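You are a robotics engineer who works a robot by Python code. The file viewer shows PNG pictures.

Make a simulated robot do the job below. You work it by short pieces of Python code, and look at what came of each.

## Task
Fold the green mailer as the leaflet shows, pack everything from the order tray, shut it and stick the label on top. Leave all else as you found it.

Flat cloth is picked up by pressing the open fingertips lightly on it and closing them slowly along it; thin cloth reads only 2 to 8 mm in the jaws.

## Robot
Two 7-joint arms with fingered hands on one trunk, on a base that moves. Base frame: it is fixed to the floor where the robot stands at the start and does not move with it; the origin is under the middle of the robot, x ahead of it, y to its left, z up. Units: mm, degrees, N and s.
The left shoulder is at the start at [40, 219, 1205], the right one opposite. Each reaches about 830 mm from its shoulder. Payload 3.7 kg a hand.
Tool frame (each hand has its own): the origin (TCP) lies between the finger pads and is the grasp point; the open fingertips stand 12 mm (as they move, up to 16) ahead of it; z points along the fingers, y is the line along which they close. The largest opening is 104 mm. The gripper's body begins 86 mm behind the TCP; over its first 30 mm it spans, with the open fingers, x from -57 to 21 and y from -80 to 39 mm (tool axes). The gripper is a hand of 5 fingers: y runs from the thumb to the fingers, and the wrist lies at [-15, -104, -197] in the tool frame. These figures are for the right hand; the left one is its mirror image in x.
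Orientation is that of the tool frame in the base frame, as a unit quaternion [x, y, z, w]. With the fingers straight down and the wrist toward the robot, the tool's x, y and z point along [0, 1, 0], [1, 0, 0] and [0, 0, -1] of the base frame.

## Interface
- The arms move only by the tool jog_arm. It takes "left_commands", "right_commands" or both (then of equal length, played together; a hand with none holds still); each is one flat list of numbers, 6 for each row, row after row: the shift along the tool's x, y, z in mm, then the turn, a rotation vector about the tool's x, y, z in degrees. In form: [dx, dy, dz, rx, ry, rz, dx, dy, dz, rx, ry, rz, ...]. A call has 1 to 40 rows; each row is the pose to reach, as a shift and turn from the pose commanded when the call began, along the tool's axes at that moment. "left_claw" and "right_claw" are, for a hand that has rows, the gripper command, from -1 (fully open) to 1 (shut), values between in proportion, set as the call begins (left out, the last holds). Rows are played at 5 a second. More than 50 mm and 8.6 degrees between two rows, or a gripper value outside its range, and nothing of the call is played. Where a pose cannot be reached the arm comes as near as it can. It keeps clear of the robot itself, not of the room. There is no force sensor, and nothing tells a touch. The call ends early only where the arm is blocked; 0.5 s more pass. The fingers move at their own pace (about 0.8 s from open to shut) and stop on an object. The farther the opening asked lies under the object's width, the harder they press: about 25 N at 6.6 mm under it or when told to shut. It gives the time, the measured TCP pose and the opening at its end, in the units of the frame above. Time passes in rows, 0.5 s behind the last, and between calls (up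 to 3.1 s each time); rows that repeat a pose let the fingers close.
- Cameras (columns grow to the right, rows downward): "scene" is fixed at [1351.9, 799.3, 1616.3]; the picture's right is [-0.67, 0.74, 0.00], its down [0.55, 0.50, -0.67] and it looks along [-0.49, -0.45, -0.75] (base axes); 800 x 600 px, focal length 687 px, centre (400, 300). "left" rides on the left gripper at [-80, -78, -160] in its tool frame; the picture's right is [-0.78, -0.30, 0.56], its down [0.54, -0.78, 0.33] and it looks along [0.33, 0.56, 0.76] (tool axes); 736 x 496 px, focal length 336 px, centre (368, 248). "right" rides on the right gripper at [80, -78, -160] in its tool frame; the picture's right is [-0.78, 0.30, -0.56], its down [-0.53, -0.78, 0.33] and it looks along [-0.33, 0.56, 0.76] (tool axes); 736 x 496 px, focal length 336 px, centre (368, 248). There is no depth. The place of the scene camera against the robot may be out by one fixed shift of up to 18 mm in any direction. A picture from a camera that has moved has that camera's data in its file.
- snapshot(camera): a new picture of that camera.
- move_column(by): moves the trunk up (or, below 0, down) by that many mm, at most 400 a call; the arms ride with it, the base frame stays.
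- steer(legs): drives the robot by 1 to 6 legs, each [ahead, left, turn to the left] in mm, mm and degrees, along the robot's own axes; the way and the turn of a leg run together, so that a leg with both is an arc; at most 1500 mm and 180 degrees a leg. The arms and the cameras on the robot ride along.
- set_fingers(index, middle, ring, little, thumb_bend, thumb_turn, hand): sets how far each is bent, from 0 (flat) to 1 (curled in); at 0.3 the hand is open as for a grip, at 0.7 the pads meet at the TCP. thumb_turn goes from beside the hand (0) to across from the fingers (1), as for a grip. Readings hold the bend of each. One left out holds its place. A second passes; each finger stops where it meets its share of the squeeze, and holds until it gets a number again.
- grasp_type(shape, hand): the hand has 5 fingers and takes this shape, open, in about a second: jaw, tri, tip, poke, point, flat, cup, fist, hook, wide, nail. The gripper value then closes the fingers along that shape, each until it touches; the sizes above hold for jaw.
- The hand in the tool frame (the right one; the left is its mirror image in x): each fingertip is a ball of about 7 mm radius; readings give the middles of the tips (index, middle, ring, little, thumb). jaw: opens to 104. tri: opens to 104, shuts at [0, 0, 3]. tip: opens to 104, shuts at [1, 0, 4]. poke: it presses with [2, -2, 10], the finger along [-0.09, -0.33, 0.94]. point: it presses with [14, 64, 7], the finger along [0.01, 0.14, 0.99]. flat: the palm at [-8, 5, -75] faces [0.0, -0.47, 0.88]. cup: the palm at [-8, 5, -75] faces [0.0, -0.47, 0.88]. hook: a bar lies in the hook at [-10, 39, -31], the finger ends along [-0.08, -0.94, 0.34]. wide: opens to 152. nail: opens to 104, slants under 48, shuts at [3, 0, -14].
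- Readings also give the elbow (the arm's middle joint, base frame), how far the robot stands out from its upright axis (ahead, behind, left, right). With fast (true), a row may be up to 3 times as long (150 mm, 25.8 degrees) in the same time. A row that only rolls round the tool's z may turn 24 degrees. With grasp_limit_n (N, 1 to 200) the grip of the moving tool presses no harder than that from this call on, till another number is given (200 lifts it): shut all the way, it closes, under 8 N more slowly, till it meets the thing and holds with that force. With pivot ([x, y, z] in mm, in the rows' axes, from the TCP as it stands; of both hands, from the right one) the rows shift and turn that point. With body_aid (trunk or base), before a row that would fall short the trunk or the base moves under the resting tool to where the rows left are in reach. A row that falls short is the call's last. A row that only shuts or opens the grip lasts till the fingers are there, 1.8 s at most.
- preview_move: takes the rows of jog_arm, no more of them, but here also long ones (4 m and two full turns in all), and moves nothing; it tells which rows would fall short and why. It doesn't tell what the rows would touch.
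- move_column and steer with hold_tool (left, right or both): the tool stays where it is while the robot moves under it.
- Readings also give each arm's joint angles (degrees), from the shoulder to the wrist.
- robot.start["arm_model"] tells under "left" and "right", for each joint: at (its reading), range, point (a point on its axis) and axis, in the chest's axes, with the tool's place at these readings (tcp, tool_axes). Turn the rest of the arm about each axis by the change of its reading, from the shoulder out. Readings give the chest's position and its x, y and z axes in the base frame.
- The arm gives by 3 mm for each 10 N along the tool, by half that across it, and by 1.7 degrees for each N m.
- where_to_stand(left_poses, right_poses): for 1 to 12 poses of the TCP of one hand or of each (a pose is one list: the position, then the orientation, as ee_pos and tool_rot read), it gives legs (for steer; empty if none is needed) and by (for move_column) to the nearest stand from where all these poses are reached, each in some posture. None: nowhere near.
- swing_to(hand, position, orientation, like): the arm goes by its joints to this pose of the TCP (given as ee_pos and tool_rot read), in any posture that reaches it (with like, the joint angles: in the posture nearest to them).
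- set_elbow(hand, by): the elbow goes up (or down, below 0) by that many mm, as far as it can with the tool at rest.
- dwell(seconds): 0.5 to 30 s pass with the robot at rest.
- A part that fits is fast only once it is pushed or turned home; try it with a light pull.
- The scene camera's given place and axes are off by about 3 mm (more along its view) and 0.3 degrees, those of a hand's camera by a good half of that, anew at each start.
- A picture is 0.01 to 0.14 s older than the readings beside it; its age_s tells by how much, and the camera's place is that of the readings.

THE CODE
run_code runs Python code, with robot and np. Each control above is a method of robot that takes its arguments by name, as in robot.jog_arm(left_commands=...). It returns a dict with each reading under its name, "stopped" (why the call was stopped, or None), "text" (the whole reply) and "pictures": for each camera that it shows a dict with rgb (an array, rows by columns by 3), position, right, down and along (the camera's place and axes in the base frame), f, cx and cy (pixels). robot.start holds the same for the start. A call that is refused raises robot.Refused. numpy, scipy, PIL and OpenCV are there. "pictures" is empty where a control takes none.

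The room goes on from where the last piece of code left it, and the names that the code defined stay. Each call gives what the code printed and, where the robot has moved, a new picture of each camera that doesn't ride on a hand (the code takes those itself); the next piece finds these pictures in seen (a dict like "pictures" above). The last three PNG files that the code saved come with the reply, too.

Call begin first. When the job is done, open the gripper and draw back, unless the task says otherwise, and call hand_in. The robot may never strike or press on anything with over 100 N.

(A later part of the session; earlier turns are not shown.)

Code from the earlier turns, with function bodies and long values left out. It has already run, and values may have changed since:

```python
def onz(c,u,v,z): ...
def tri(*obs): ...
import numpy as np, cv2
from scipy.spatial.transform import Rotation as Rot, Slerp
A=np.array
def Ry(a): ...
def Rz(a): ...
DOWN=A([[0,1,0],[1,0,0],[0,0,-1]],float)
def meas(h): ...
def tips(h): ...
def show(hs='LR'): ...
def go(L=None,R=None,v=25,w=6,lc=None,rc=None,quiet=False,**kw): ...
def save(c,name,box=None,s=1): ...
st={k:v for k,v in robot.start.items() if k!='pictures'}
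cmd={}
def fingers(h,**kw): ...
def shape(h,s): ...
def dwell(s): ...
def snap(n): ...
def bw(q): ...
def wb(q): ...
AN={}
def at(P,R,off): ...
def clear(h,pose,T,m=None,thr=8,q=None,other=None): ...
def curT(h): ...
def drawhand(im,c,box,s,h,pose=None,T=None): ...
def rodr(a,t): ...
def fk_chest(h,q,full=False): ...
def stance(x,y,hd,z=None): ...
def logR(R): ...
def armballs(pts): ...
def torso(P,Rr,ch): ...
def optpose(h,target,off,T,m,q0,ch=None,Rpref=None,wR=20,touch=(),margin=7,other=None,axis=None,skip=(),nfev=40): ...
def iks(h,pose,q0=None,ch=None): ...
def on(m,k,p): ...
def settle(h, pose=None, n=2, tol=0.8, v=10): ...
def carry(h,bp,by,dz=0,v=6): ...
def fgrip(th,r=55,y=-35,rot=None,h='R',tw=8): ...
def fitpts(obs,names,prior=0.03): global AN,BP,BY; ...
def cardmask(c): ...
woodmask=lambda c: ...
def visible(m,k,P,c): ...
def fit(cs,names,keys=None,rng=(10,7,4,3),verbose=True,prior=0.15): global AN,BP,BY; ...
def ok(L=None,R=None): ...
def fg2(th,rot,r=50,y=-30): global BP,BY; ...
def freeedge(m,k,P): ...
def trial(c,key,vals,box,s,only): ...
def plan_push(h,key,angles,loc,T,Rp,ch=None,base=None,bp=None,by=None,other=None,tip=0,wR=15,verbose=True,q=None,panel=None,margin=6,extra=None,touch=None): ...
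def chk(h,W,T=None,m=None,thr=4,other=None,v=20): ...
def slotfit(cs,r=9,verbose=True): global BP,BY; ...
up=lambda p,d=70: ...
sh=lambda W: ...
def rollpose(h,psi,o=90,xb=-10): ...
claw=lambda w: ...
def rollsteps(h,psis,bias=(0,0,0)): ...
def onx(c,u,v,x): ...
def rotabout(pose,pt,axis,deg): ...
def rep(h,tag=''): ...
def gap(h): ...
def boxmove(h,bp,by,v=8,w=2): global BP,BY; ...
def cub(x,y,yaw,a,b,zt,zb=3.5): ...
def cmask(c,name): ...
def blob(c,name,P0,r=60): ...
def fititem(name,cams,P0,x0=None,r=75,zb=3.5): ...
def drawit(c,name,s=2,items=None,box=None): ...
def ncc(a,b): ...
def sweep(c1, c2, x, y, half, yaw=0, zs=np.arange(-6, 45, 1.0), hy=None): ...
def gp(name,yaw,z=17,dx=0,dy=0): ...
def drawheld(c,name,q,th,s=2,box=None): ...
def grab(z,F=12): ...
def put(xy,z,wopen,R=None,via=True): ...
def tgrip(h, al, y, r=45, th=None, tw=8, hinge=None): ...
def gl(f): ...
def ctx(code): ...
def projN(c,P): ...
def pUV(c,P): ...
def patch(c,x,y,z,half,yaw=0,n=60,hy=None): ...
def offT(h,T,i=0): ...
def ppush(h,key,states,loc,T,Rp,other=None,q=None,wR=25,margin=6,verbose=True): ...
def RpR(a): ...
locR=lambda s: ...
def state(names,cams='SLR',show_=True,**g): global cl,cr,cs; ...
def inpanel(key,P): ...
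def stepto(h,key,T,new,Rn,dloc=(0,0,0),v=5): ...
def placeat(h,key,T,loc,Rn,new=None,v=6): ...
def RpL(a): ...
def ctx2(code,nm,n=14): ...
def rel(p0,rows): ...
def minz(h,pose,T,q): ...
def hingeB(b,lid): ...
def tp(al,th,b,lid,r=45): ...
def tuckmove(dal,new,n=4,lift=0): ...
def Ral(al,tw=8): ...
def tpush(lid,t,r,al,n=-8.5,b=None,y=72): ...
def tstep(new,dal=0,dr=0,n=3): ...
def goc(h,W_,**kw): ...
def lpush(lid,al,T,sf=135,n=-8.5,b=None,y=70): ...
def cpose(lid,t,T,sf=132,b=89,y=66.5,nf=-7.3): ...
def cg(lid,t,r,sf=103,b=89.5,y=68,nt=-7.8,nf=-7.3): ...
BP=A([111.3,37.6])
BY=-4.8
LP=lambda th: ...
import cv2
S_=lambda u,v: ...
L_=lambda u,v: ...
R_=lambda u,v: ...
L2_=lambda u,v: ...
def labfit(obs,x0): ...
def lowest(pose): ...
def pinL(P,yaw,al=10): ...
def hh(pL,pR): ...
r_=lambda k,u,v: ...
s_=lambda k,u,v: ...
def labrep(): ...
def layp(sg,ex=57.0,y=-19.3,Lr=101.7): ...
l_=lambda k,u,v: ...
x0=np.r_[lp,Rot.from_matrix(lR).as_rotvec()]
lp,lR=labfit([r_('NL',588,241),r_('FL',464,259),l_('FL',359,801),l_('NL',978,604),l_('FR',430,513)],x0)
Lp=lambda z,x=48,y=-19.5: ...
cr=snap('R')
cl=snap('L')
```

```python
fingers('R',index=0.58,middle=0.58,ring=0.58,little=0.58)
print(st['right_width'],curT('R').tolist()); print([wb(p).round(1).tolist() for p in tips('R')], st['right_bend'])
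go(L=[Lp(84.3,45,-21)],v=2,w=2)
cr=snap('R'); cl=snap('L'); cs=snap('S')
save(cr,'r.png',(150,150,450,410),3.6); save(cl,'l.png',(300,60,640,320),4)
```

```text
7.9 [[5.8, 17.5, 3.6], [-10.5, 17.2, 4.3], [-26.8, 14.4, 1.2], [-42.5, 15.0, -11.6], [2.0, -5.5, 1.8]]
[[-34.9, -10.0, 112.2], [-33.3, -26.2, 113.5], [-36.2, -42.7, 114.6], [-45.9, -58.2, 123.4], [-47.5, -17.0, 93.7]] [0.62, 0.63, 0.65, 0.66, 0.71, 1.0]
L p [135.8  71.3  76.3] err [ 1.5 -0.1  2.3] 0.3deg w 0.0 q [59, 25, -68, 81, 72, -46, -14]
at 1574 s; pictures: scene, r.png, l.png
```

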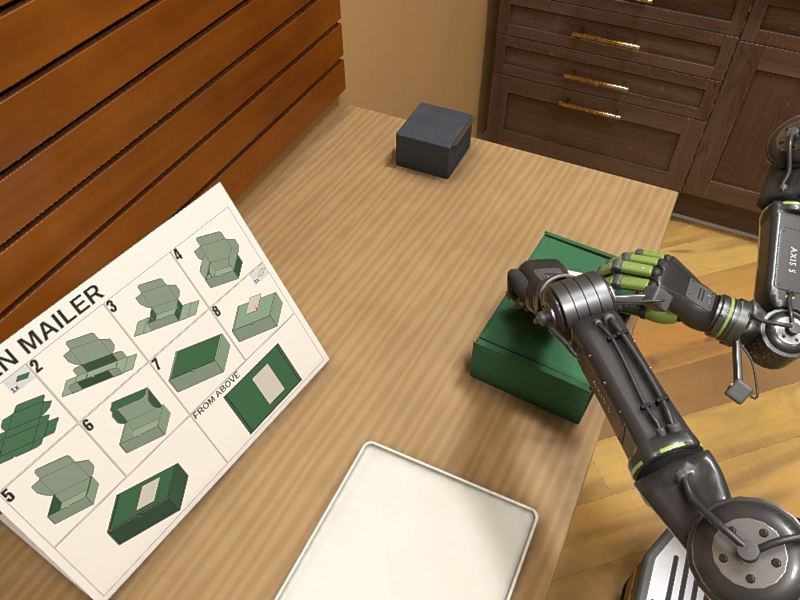

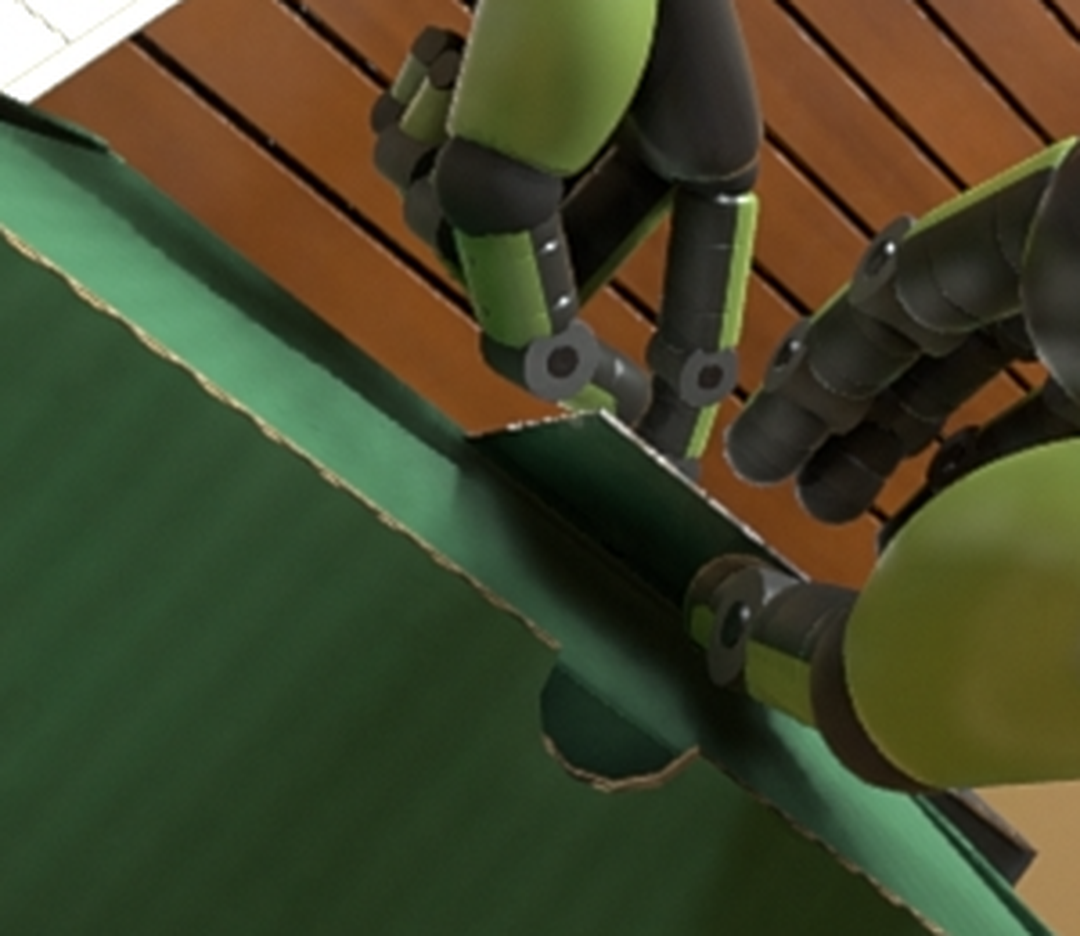

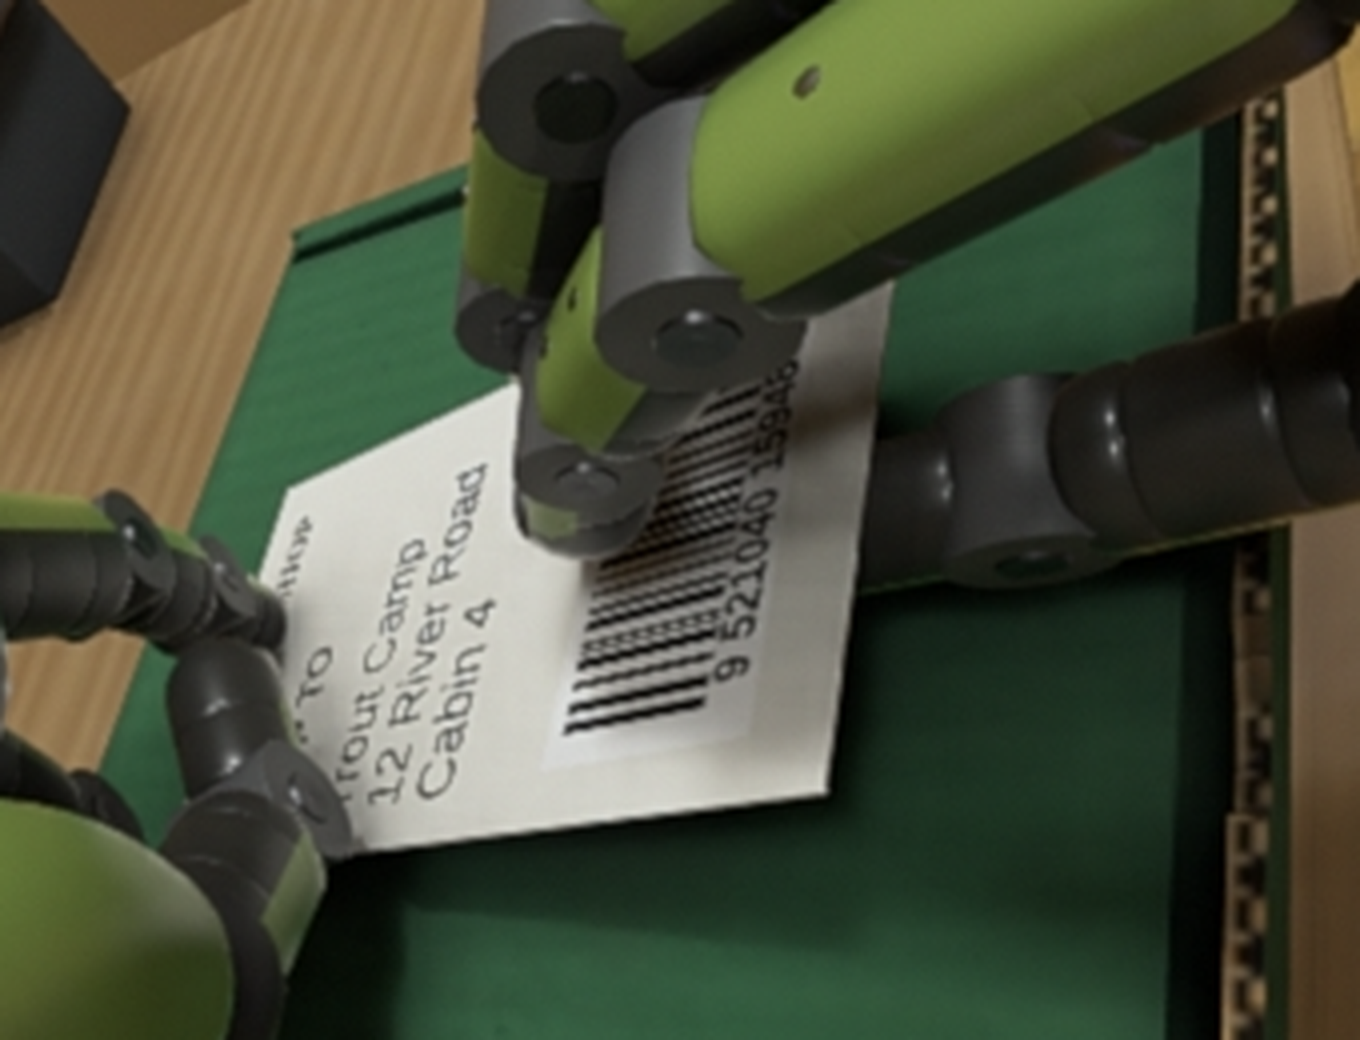

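```python
xb_=Rz(BY)@A([1,0,0]); p=cmd['R']
go(R=[(p[0]-xb_*8+A([0,0,-2]),p[1]),(p[0]-xb_*14+A([0,0,-2]),p[1])],v=2,w=2)
cl0=snap('L'); save(cl0,'l0.png',(300,60,640,320),3)
go(R=[(p[0]-xb_*26+A([0,0,-1]),p[1])],v=2,w=2)
print([wb(p).round(1).tolist() for p in tips('R')]); show()
cr=snap('R'); cl=snap('L'); cs=snap('S')
save(cr,'r.png',(150,150,450,410),3.6); save(cl,'l.png',(300,60,640,320),4)
```

```text
R p [48.1 20.3 95.9] err [ 0.9 -1.2 -0.1] 0.3deg w 13.9 q [53, 25, -110, 109, -50, -100, 100]
R p [35.2 22.3 97.4] err [-0.2 -0.2  0.4] 0.4deg w 14.5 q [49, 26, -108, 111, -54, -100, 97]
[[-58.0, -9.9, 115.9], [-57.3, -27.0, 117.0], [-59.4, -43.8, 121.5], [-67.8, -57.1, 130.5], [-73.5, -18.9, 91.8]]
L p [135.6  71.9  74.4] err [1.3 0.4 0.4] 0.2deg w 96.2 q [59, 25, -68, 81, 72, -46, -14]
R p [35.2 22.3 97.4] err [-0.2 -0.2  0.4] 0.4deg w 14.5 q [49, 26, -108, 111, -54, -100, 97]
at 1578 s; pictures: scene, l0.png, r.png, l.png
```

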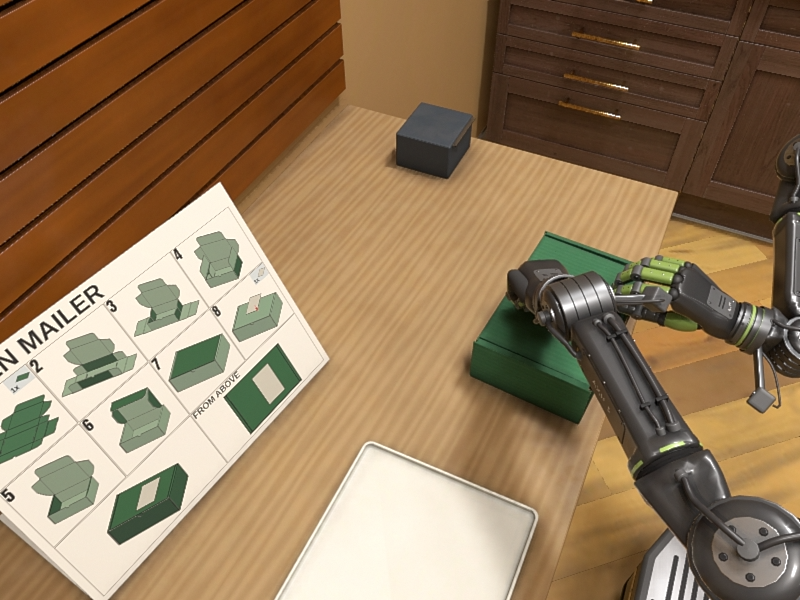

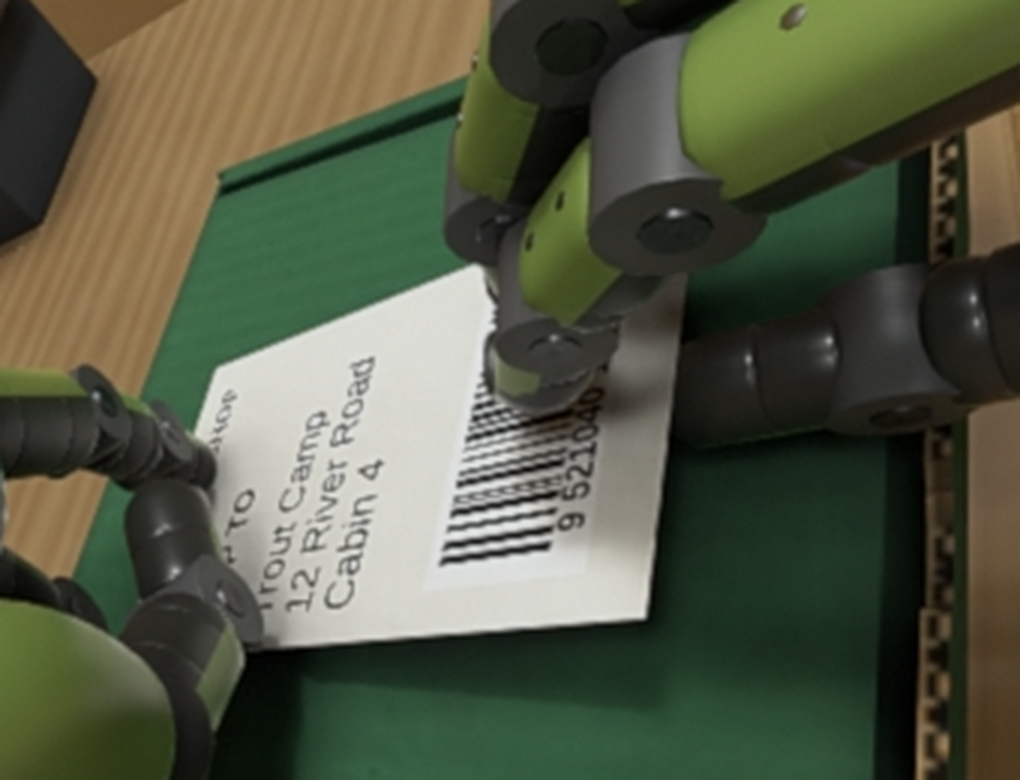

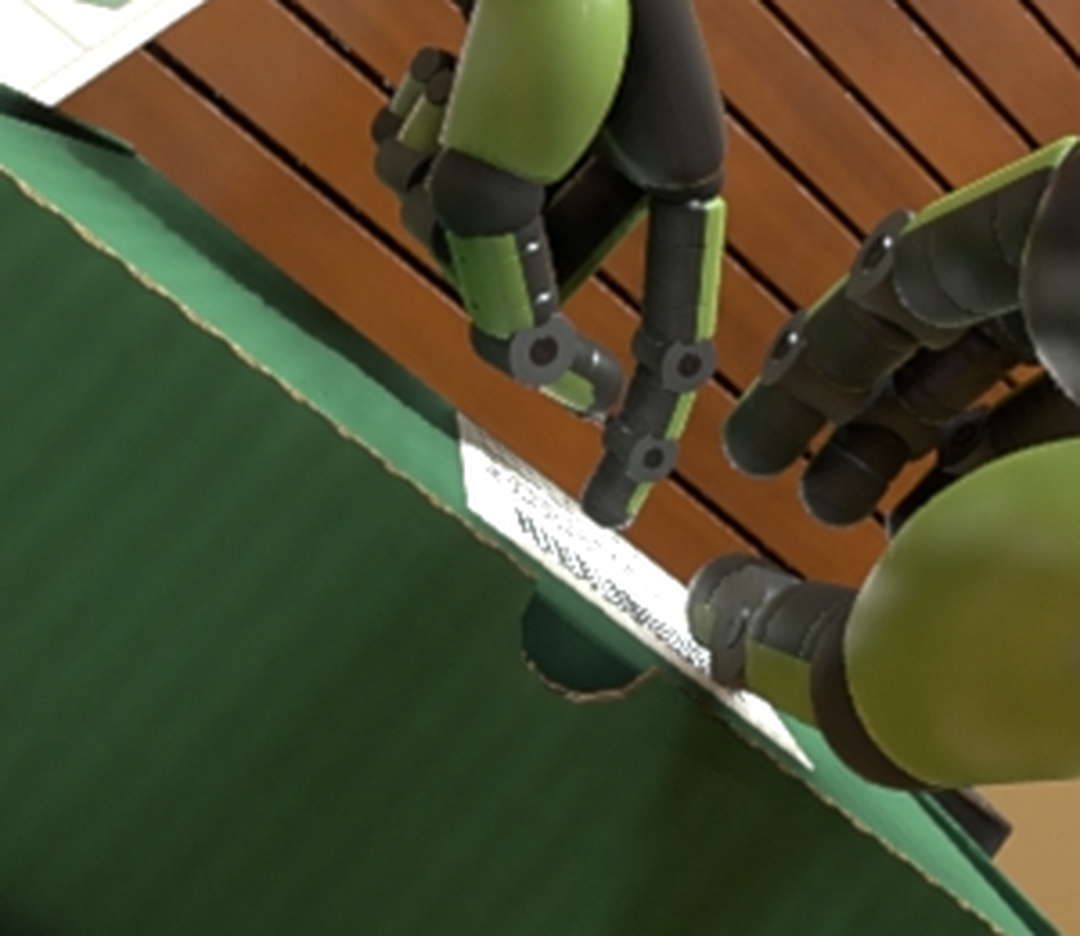

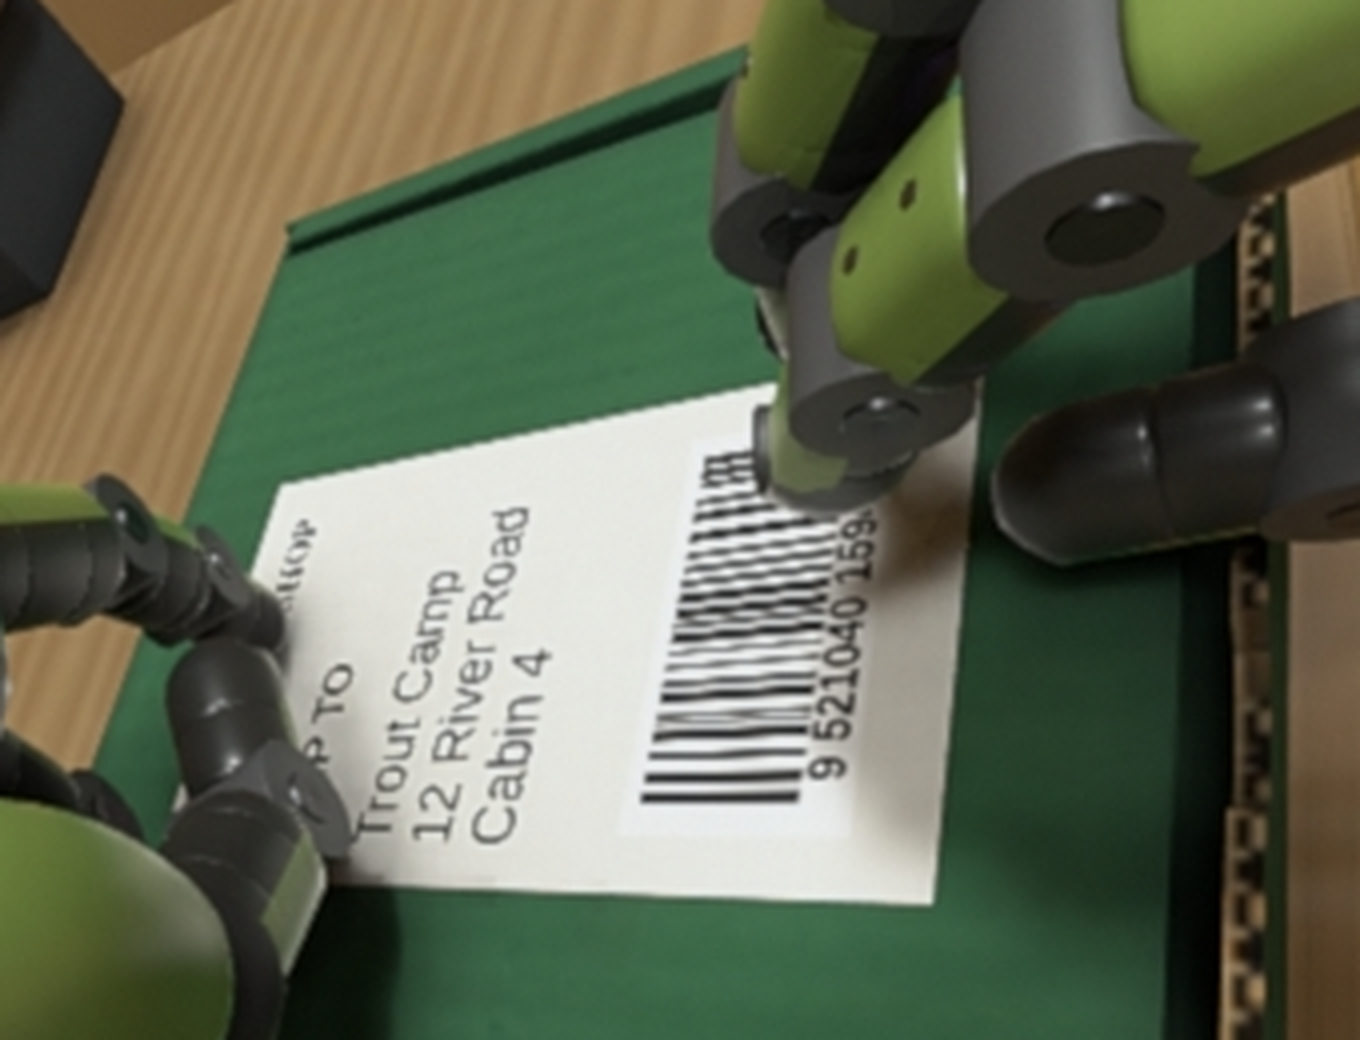

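```python
p=cmd['R']
W=[(p[0]-xb_*10+A([0,0,20]),p[1]),(A([40,-90,170.]),Rz(10)@Ry(-45)@DOWN)]
chk('R',W,thr=4); print(hh(meas('L'),W[0]),hh(meas('L'),W[1]))
go(L=[Lp(100,45,-21)],v=3,w=2)
goc('R',W,v=12,w=4)
go(L=[Lp(150,70,30)],v=15,w=2)
state(['x','y','yaw','lid'],show_=False); print(BP,BY,AN['lid'])
save(cl,'l.png',None,1.8); save(cr,'r.png',None,1.5)
```

```text
every row is in reach right fingertips at the last pose, as now bent (base frame): [[579.0, 546.0, 985.0], [564.0, 538.0, 985.0], [547.0, 533.0, 988.0], [532.0, 533.0, 998.0], [565.0, 563.0, 966.0]]
(np.float64(62.4), 'thB', 'indT') (np.float64(134.5), 'indP', 'indT')
L p [135.9  72.1  89.9] err [1.6 0.7 0.2] 0.2deg w 0.0 q [60, 26, -68, 82, 72, -48, -13]
R p [ 39.4 -89.7 169.7] err [-0.6  0.3 -0.3] 0.2deg w 14.5 q [61, 62, -99, 136, -32, -69, 101]
L p [165.6 119.5 140.5] err [ 2.1 -0.7  0.8] 0.2deg w 0.0 q [66, 29, -64, 79, 82, -53, -21]
fit x=108.4 y=35.6 yaw=-4.5 lid=101.3? n 268 med 0.46
[108.40959561  35.63223068] -4.549116884039886 101.279758545802
at 1585 s; pictures: scene, l.png, r.png
```

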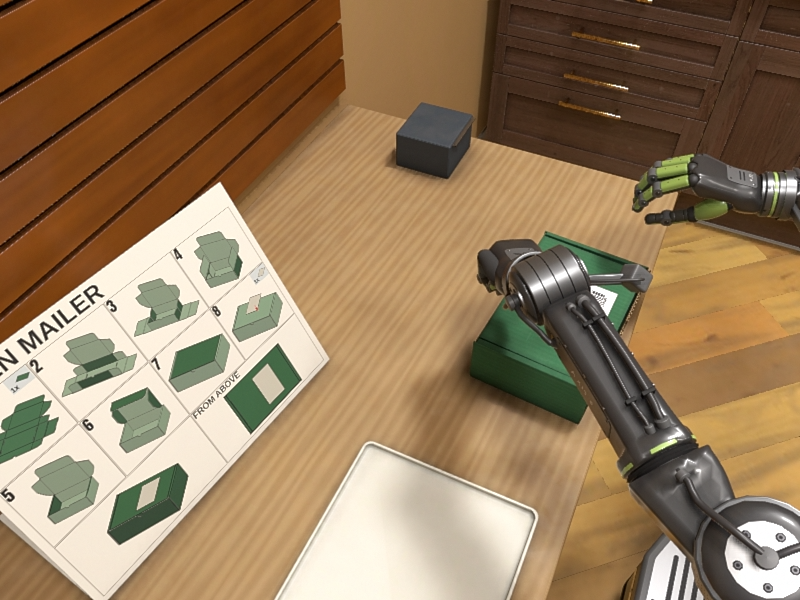

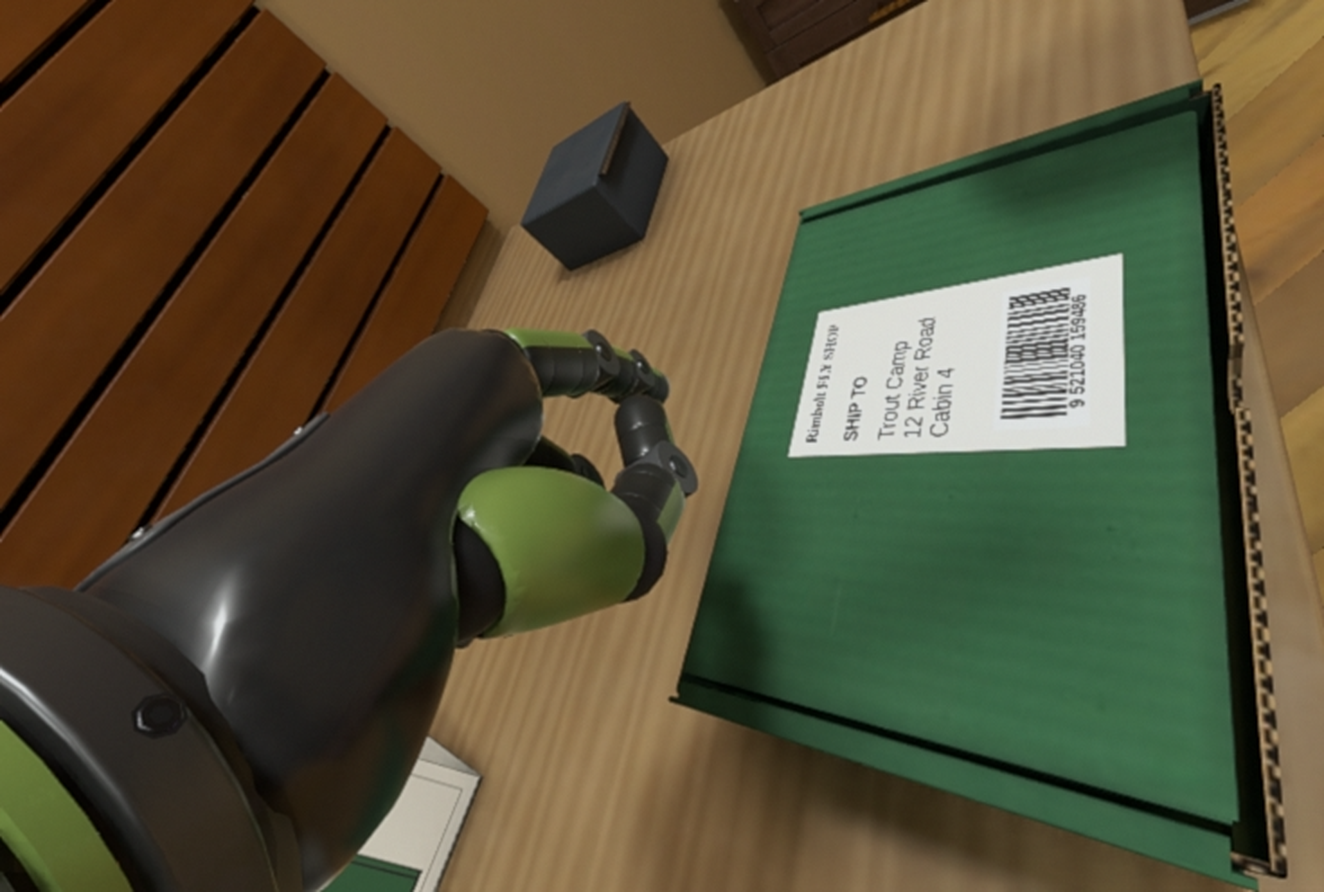

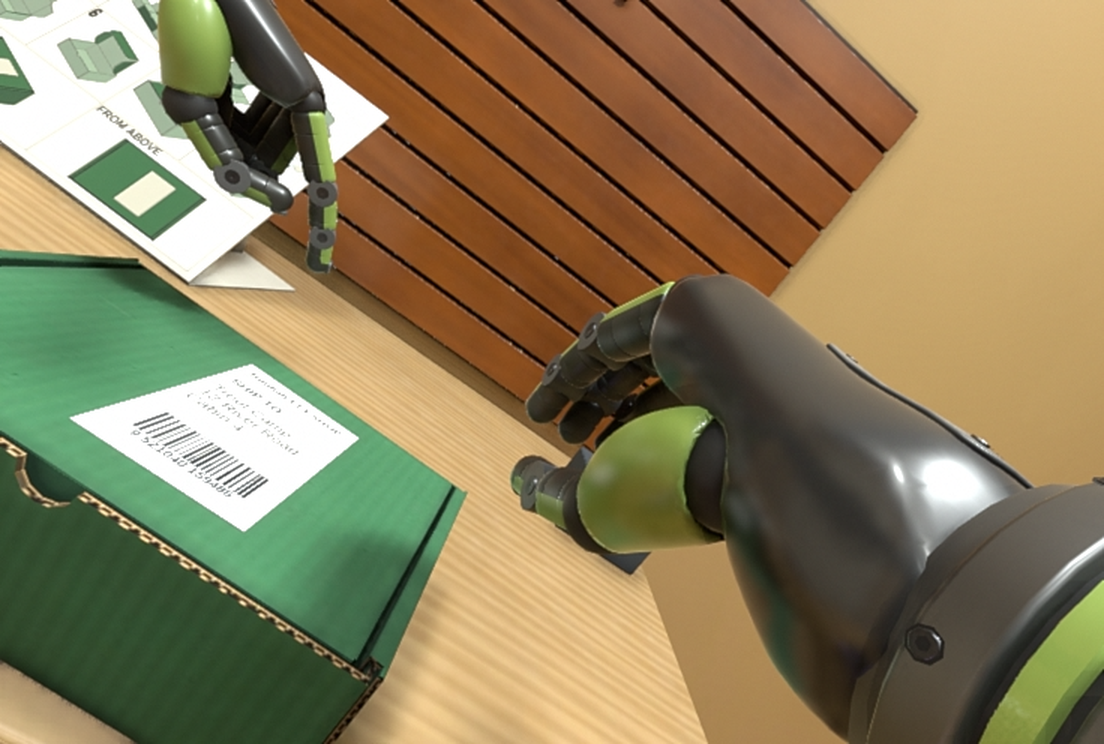

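```python
AN['lid']=91.3
src=np.float32([[682,676],[803,221],[1196,111],[1236,826]]); dst=np.float32([[80,117],[80,-117],[-80,-117],[-80,117]])
H=cv2.getPerspectiveTransform(src,dst)
q_=cv2.perspectiveTransform(np.float32([[[788,457],[820,312],[1122,253],[1125,446]]]),H)[0]; print(q_.round(1),q_.mean(0))
for nm,a,b in (('FL',(788,457),(253,364)),('FR',(820,312),(358,438)),('NR',(1122,253),(244,532)),('NL',(1125,446),(71,417)),('lid fr',(1196,111),(356,664)),('wall br',(800,212),(466,493)),('rim fr',(1217,86),(375,680))):
    P,r__=tri((cl,a[0]/1.8,a[1]/1.8),(cr,b[0]/1.5,b[1]/1.5)); print(nm,wb(P).round(1),r__)
```

```text
[[ 55.9  22.7]
 [ 56.9 -52.8]
 [-58.2 -55.8]
 [-59.3  20.5]] [ -1.1627092 -16.351753 ]
FL [54.  22.5 82.1] [0.5, 0.5]
FR [ 53.7 -52.7  82.1] [0.9, 0.9]
NR [-58.7 -54.2  79.2] [0.8, 0.8]
NL [-59.2  21.5  79.7] [0.7, 0.7]
lid fr [ -79.9 -117.3   76.7] [0.3, 0.3]
wall br [  81.5 -128.4   80.2] [0.8, 0.8]
rim fr [ -85.4 -124.9   79.5] [0.7, 0.7]
at 1585 s; pictures: none, as the robot has not moved
```

```python
shape('L','poke'); setT=A(st['left_fingertips']); print(setT.tolist())
RK=Rz(-60)@Ry(-19)@DOWN
TK=setT[0]
Kp=lambda x,y,z: at(bw([x,y,z]),RK,TK)
W=[Kp(-2,-16,120),Kp(-2,-16,94)]
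chk('L',W,thr=15); print(hh(W[1],meas('R')),hh(Kp(-45,-42,84),meas('R')))
print([wb(W[1][0]+RK@t_).round(1).tolist() for t_ in setT])
goc('L',W,v=15,w=4); settle('L')
print(wb(tips('L')[0]).round(1))
for z in (89,87,85,83.5,82):
    go(L=[Kp(-2,-16,z)],v=2,w=2)
    print(z,wb(tips('L')[0]).round(1),st['left_fingertips'][0],st['left_bend'][0])
    if meas('L')[0][2]-cmd['L'][0][2]>3: break
dwell(2); show()
cr=snap('R'); cl=snap('L'); save(cr,'r.png',(0,130,330,480),3); save(cl,'l.png',None,1.5)
```

```text
[[-2.9, 3.1, 3.3], [9.8, -3.0, -42.8], [24.6, -8.2, -49.7], [39.5, -7.7, -55.9], [-13.1, 0.1, -35.8]]
  row 7 / 8 [106.  25.  96.] lid/indT:7
every row is in reach left fingertips at the last pose, as now bent (base frame): [[690.0, 529.0, 894.0], [712.0, 537.0, 937.0], [729.0, 531.0, 942.0], [739.0, 524.0, 948.0], [692.0, 548.0, 932.0]]
(np.float64(87.2), 'palm', 'indT') (np.float64(58.6), 'palm', 'indT')
[[-2.0, -16.0, 94.0], [-3.3, 8.3, 135.6], [4.8, 22.6, 140.4], [16.2, 32.3, 146.5], [-19.2, -9.0, 130.0]]
L p [108.6  24.2  95.3] err [ 3.  -0.6 -0.8] 0.3deg w 0.0 q [55, 25, -67, 91, 62, -40, -4]
[ -4.  -11.7  93.7]
L p [107.3  24.2  89.5] err [ 1.6 -0.6 -1.6] 0.3deg w 0.0 q [55, 26, -68, 90, 62, -39, -4]
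89 [ -1.1 -13.1  87. ] [-1.6, 0.0, 2.6] 0.71
L p [105.4  25.9  89.7] err [-0.3  1.2  0.6] 0.3deg w 0.0 q [55, 26, -68, 90, 62, -38, -4]
87 [ -3.1 -11.5  87.2] [-1.6, 0.0, 2.6] 0.71
L p [104.5  26.8  87.4] err [-1.1  2.1  0.3] 0.3deg w 0.0 q [55, 26, -68, 90, 62, -38, -4]
85 [ -4.  -10.7  84.9] [-1.6, 0.0, 2.6] 0.71
L p [104.6  26.6  87. ] err [-1.   1.8  1.4] 0.3deg w 0.0 q [54, 26, -68, 90, 62, -38, -4]
83.5 [ -3.9 -10.9  84.5] [-1.6, 0.0, 2.6] 0.71
L p [104.7  26.7  87.3] err [-1.   1.9  3.2] 0.3deg w 0.0 q [54, 26, -68, 90, 62, -38, -4]
82 [ -2.4 -12.5  84.5] [-1.4, 2.0, 3.6] 0.71
L p [104.6  26.7  87.3] err [-1.1  1.9  3.2] 0.3deg w 0.0 q [54, 26, -68, 90, 62, -38, -4]
R p [ 39.1 -90.  170. ] err [-0.9  0.   0. ] 0.2deg w 14.5 q [61, 62, -99, 136, -32, -69, 101]
at 1596 s; pictures: scene, r.png, l.png
```

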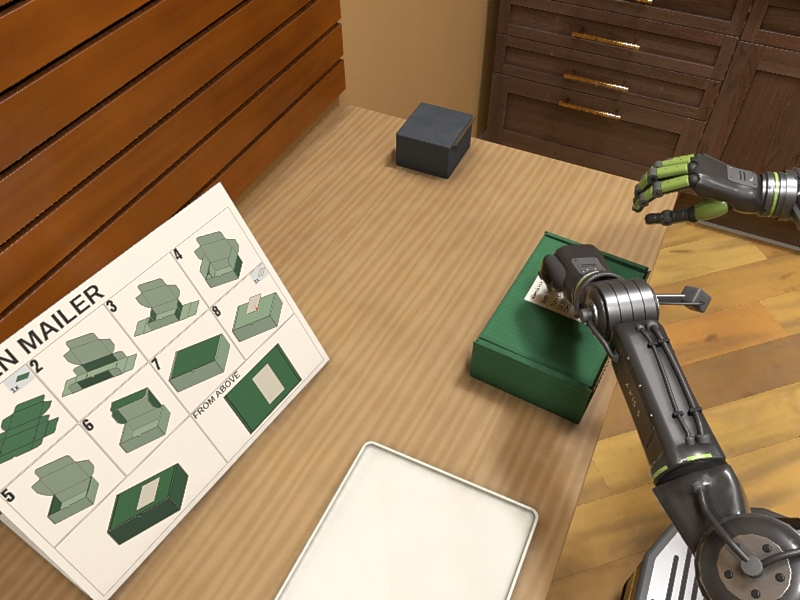

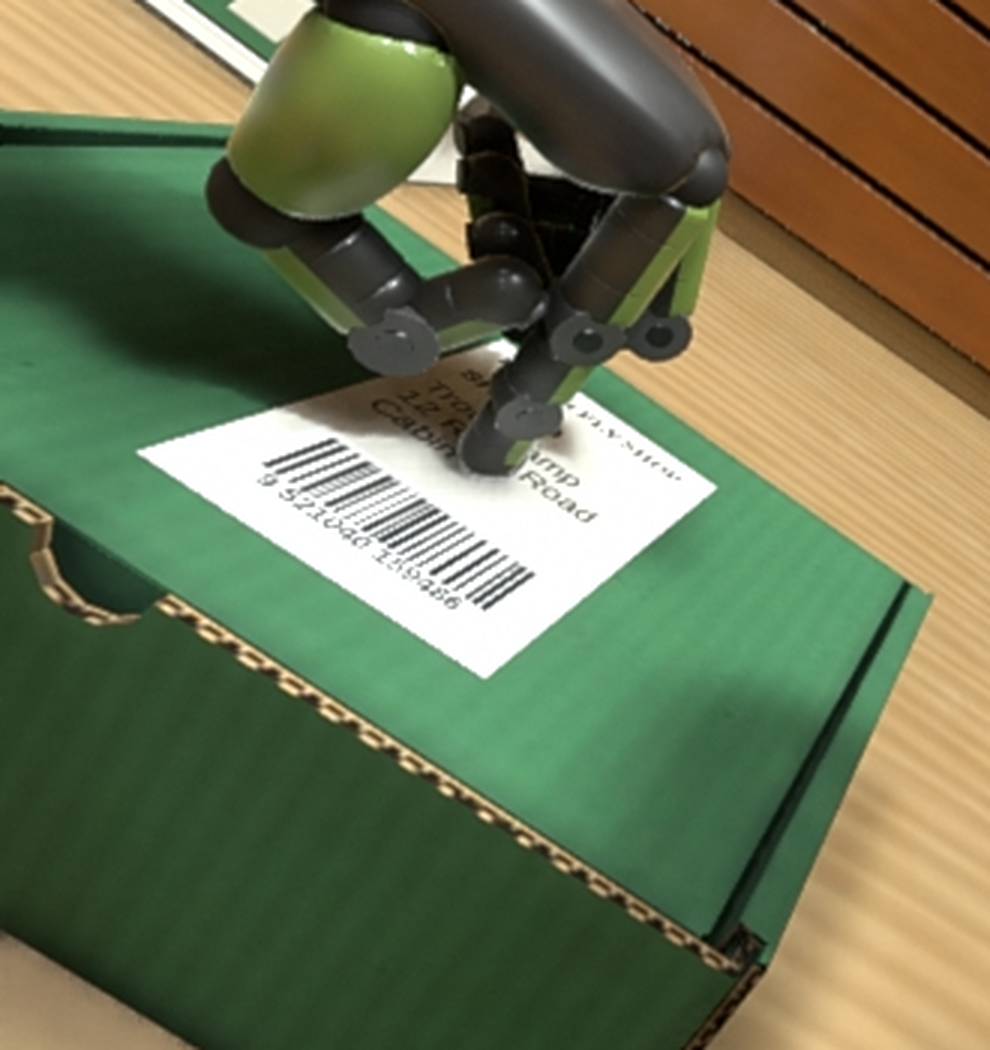

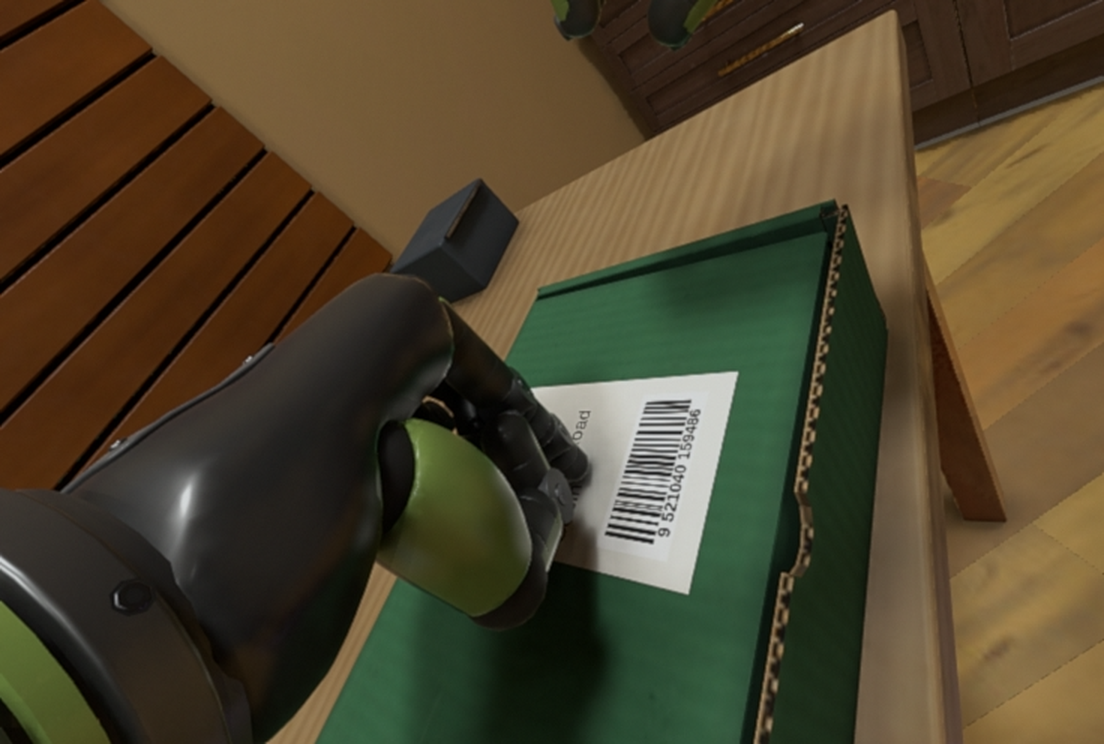

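```python
go(L=[Kp(-2,-16,96)],v=4,w=2,quiet=True)
for x,y,zc in ((43,10,86.7),(43,-43,86.7),(-47,-45,83.8),(-47,8,83.8)):
    if not goc('L',[Kp(x,y,97)],v=15,w=3,quiet=True): break
    go(L=[Kp(x,y,zc+2)],v=4,w=2,quiet=True)
    for d in (0,-1.5,-3,-4.2):
        go(L=[Kp(x,y,zc+d)],v=2,w=2,quiet=True)
        e=meas('L')[0][2]-cmd['L'][0][2]
        if e>2.4: break
    dwell(1.5)
    print((x,y),d,round(e,1),wb(tips('L')[0]).round(1),st['left_bend'][0])
    go(L=[Kp(x,y,97)],v=4,w=2,quiet=True)
go(L=[Kp(20,20,130),Kp(70,60,150)],v=15,w=3)
cr=snap('R'); cl=snap('L'); save(cr,'r.png',(0,130,330,480),3); save(cl,'l.png',None,1.8)
```

```text
(43, 10) -4.2 3.0 [41.7 13.6 85. ] 0.71
(43, -43) -4.2 2.9 [ 41.9 -40.5  84.5] 0.71
(-47, -45) -4.2 3.3 [-49.7 -40.4  82.1] 0.71
(-47, 8) -3 2.6 [-48.  12.  82.] 0.71
L p [182.9  95.  152.8] err [-0.6  0.2  0.7] 0.2deg w 0.0 q [64, 28, -62, 76, 86, -45, -27]
at 1628 s; pictures: scene, r.png, l.png
```

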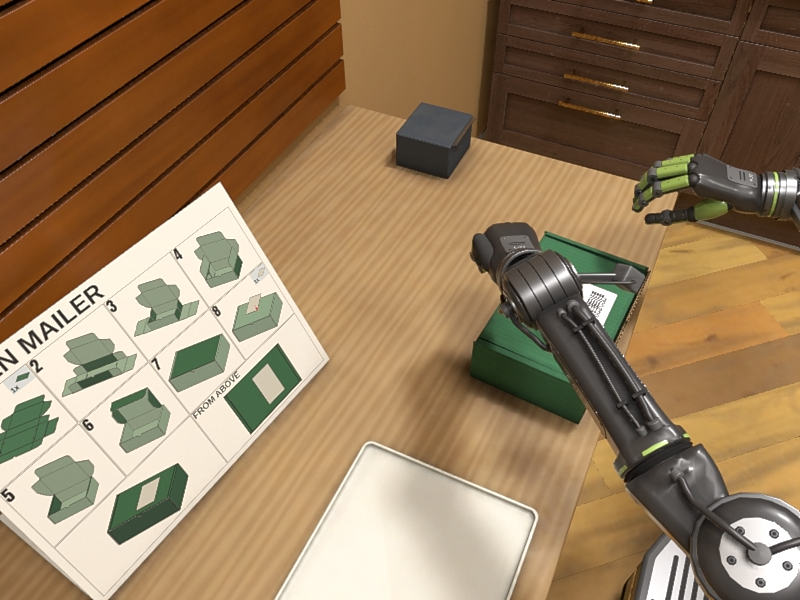

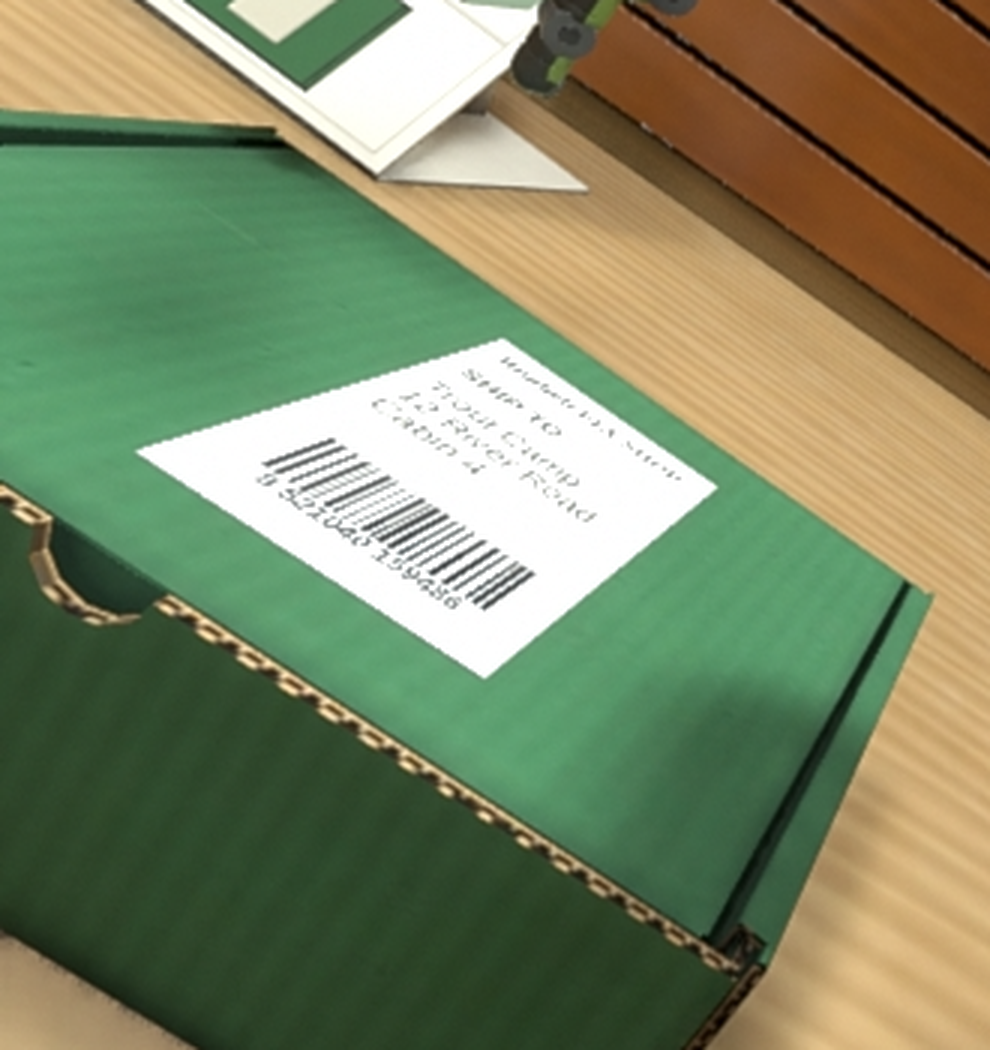

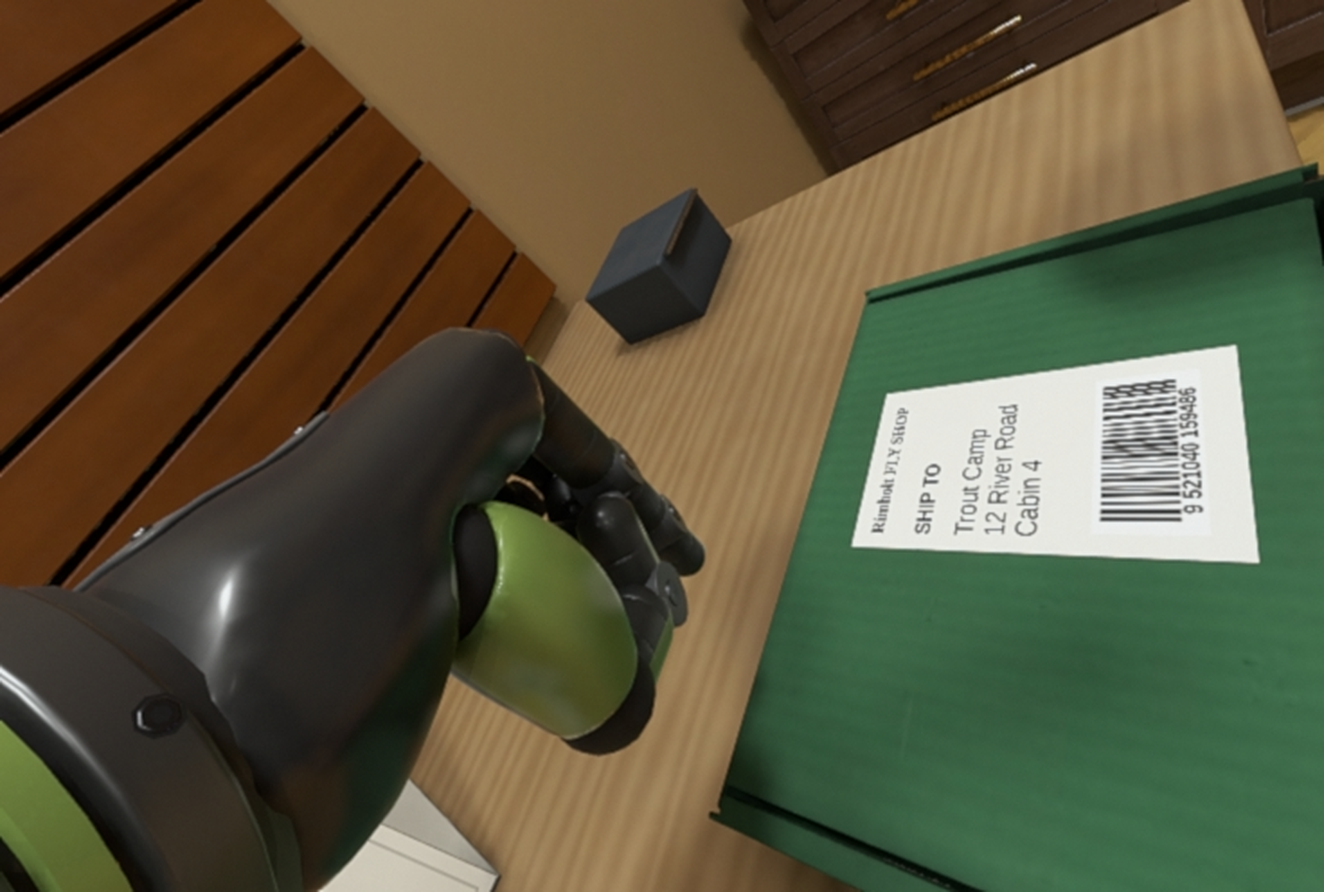

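```python
cb=snap('R')
goc('L',[Kp(10,10,125),Kp(-2,-14,95)],v=15,w=3,quiet=True)
go(L=[Kp(-2,-14,86),Kp(-2,-14,83)],v=3,w=2); print(wb(tips('L')[0]).round(1))
go(L=[Kp(-2,-22,83)],v=1.5,w=2); print(wb(tips('L')[0]).round(1))
cm=snap('R')
go(L=[Kp(-2,-22,97)],v=3,w=2)
go(L=[Kp(20,20,130),Kp(70,60,150)],v=15,w=3)
cr=snap('R')
from PIL import Image
def crop(c,b,s): return Image.fromarray(np.asarray(c['rgb']).astype('uint8')).crop(b).resize((int((b[2]-b[0])*s),int((b[3]-b[1])*s)),Image.BICUBIC)
b_=(0,130,330,480)
a1=np.asarray(crop(cb,b_,3)).astype(int); a2=np.asarray(crop(cr,b_,3)).astype(int)
Image.fromarray(np.clip(128+(a2-a1)*1.5,0,255).astype('uint8')).save('o.png')
save(cm,'r0.png',b_,3); save(cr,'r.png',b_,3)
```

```text
L p [105.7  27.1  87.2] err [-0.1  0.3  2.1] 0.3deg w 0.0 q [55, 26, -69, 90, 62, -37, -4]
[ -2.4 -11.5  84.5]
L p [104.7  18.8  87.4] err [-0.5  0.   2.3] 0.3deg w 0.0 q [55, 25, -69, 90, 61, -38, -3]
[ -2.8 -19.   84.9]
L p [104.3  20.5 100.2] err [-0.8  1.7  1.1] 0.3deg w 0.0 q [56, 25, -69, 91, 61, -39, -2]
L p [183.7  93.5 152.1] err [ 0.2 -1.3 -0. ] 0.3deg w 0.0 q [64, 28, -63, 77, 86, -45, -26]
at 1637 s; pictures: scene, o.png, r0.png, r.png
```

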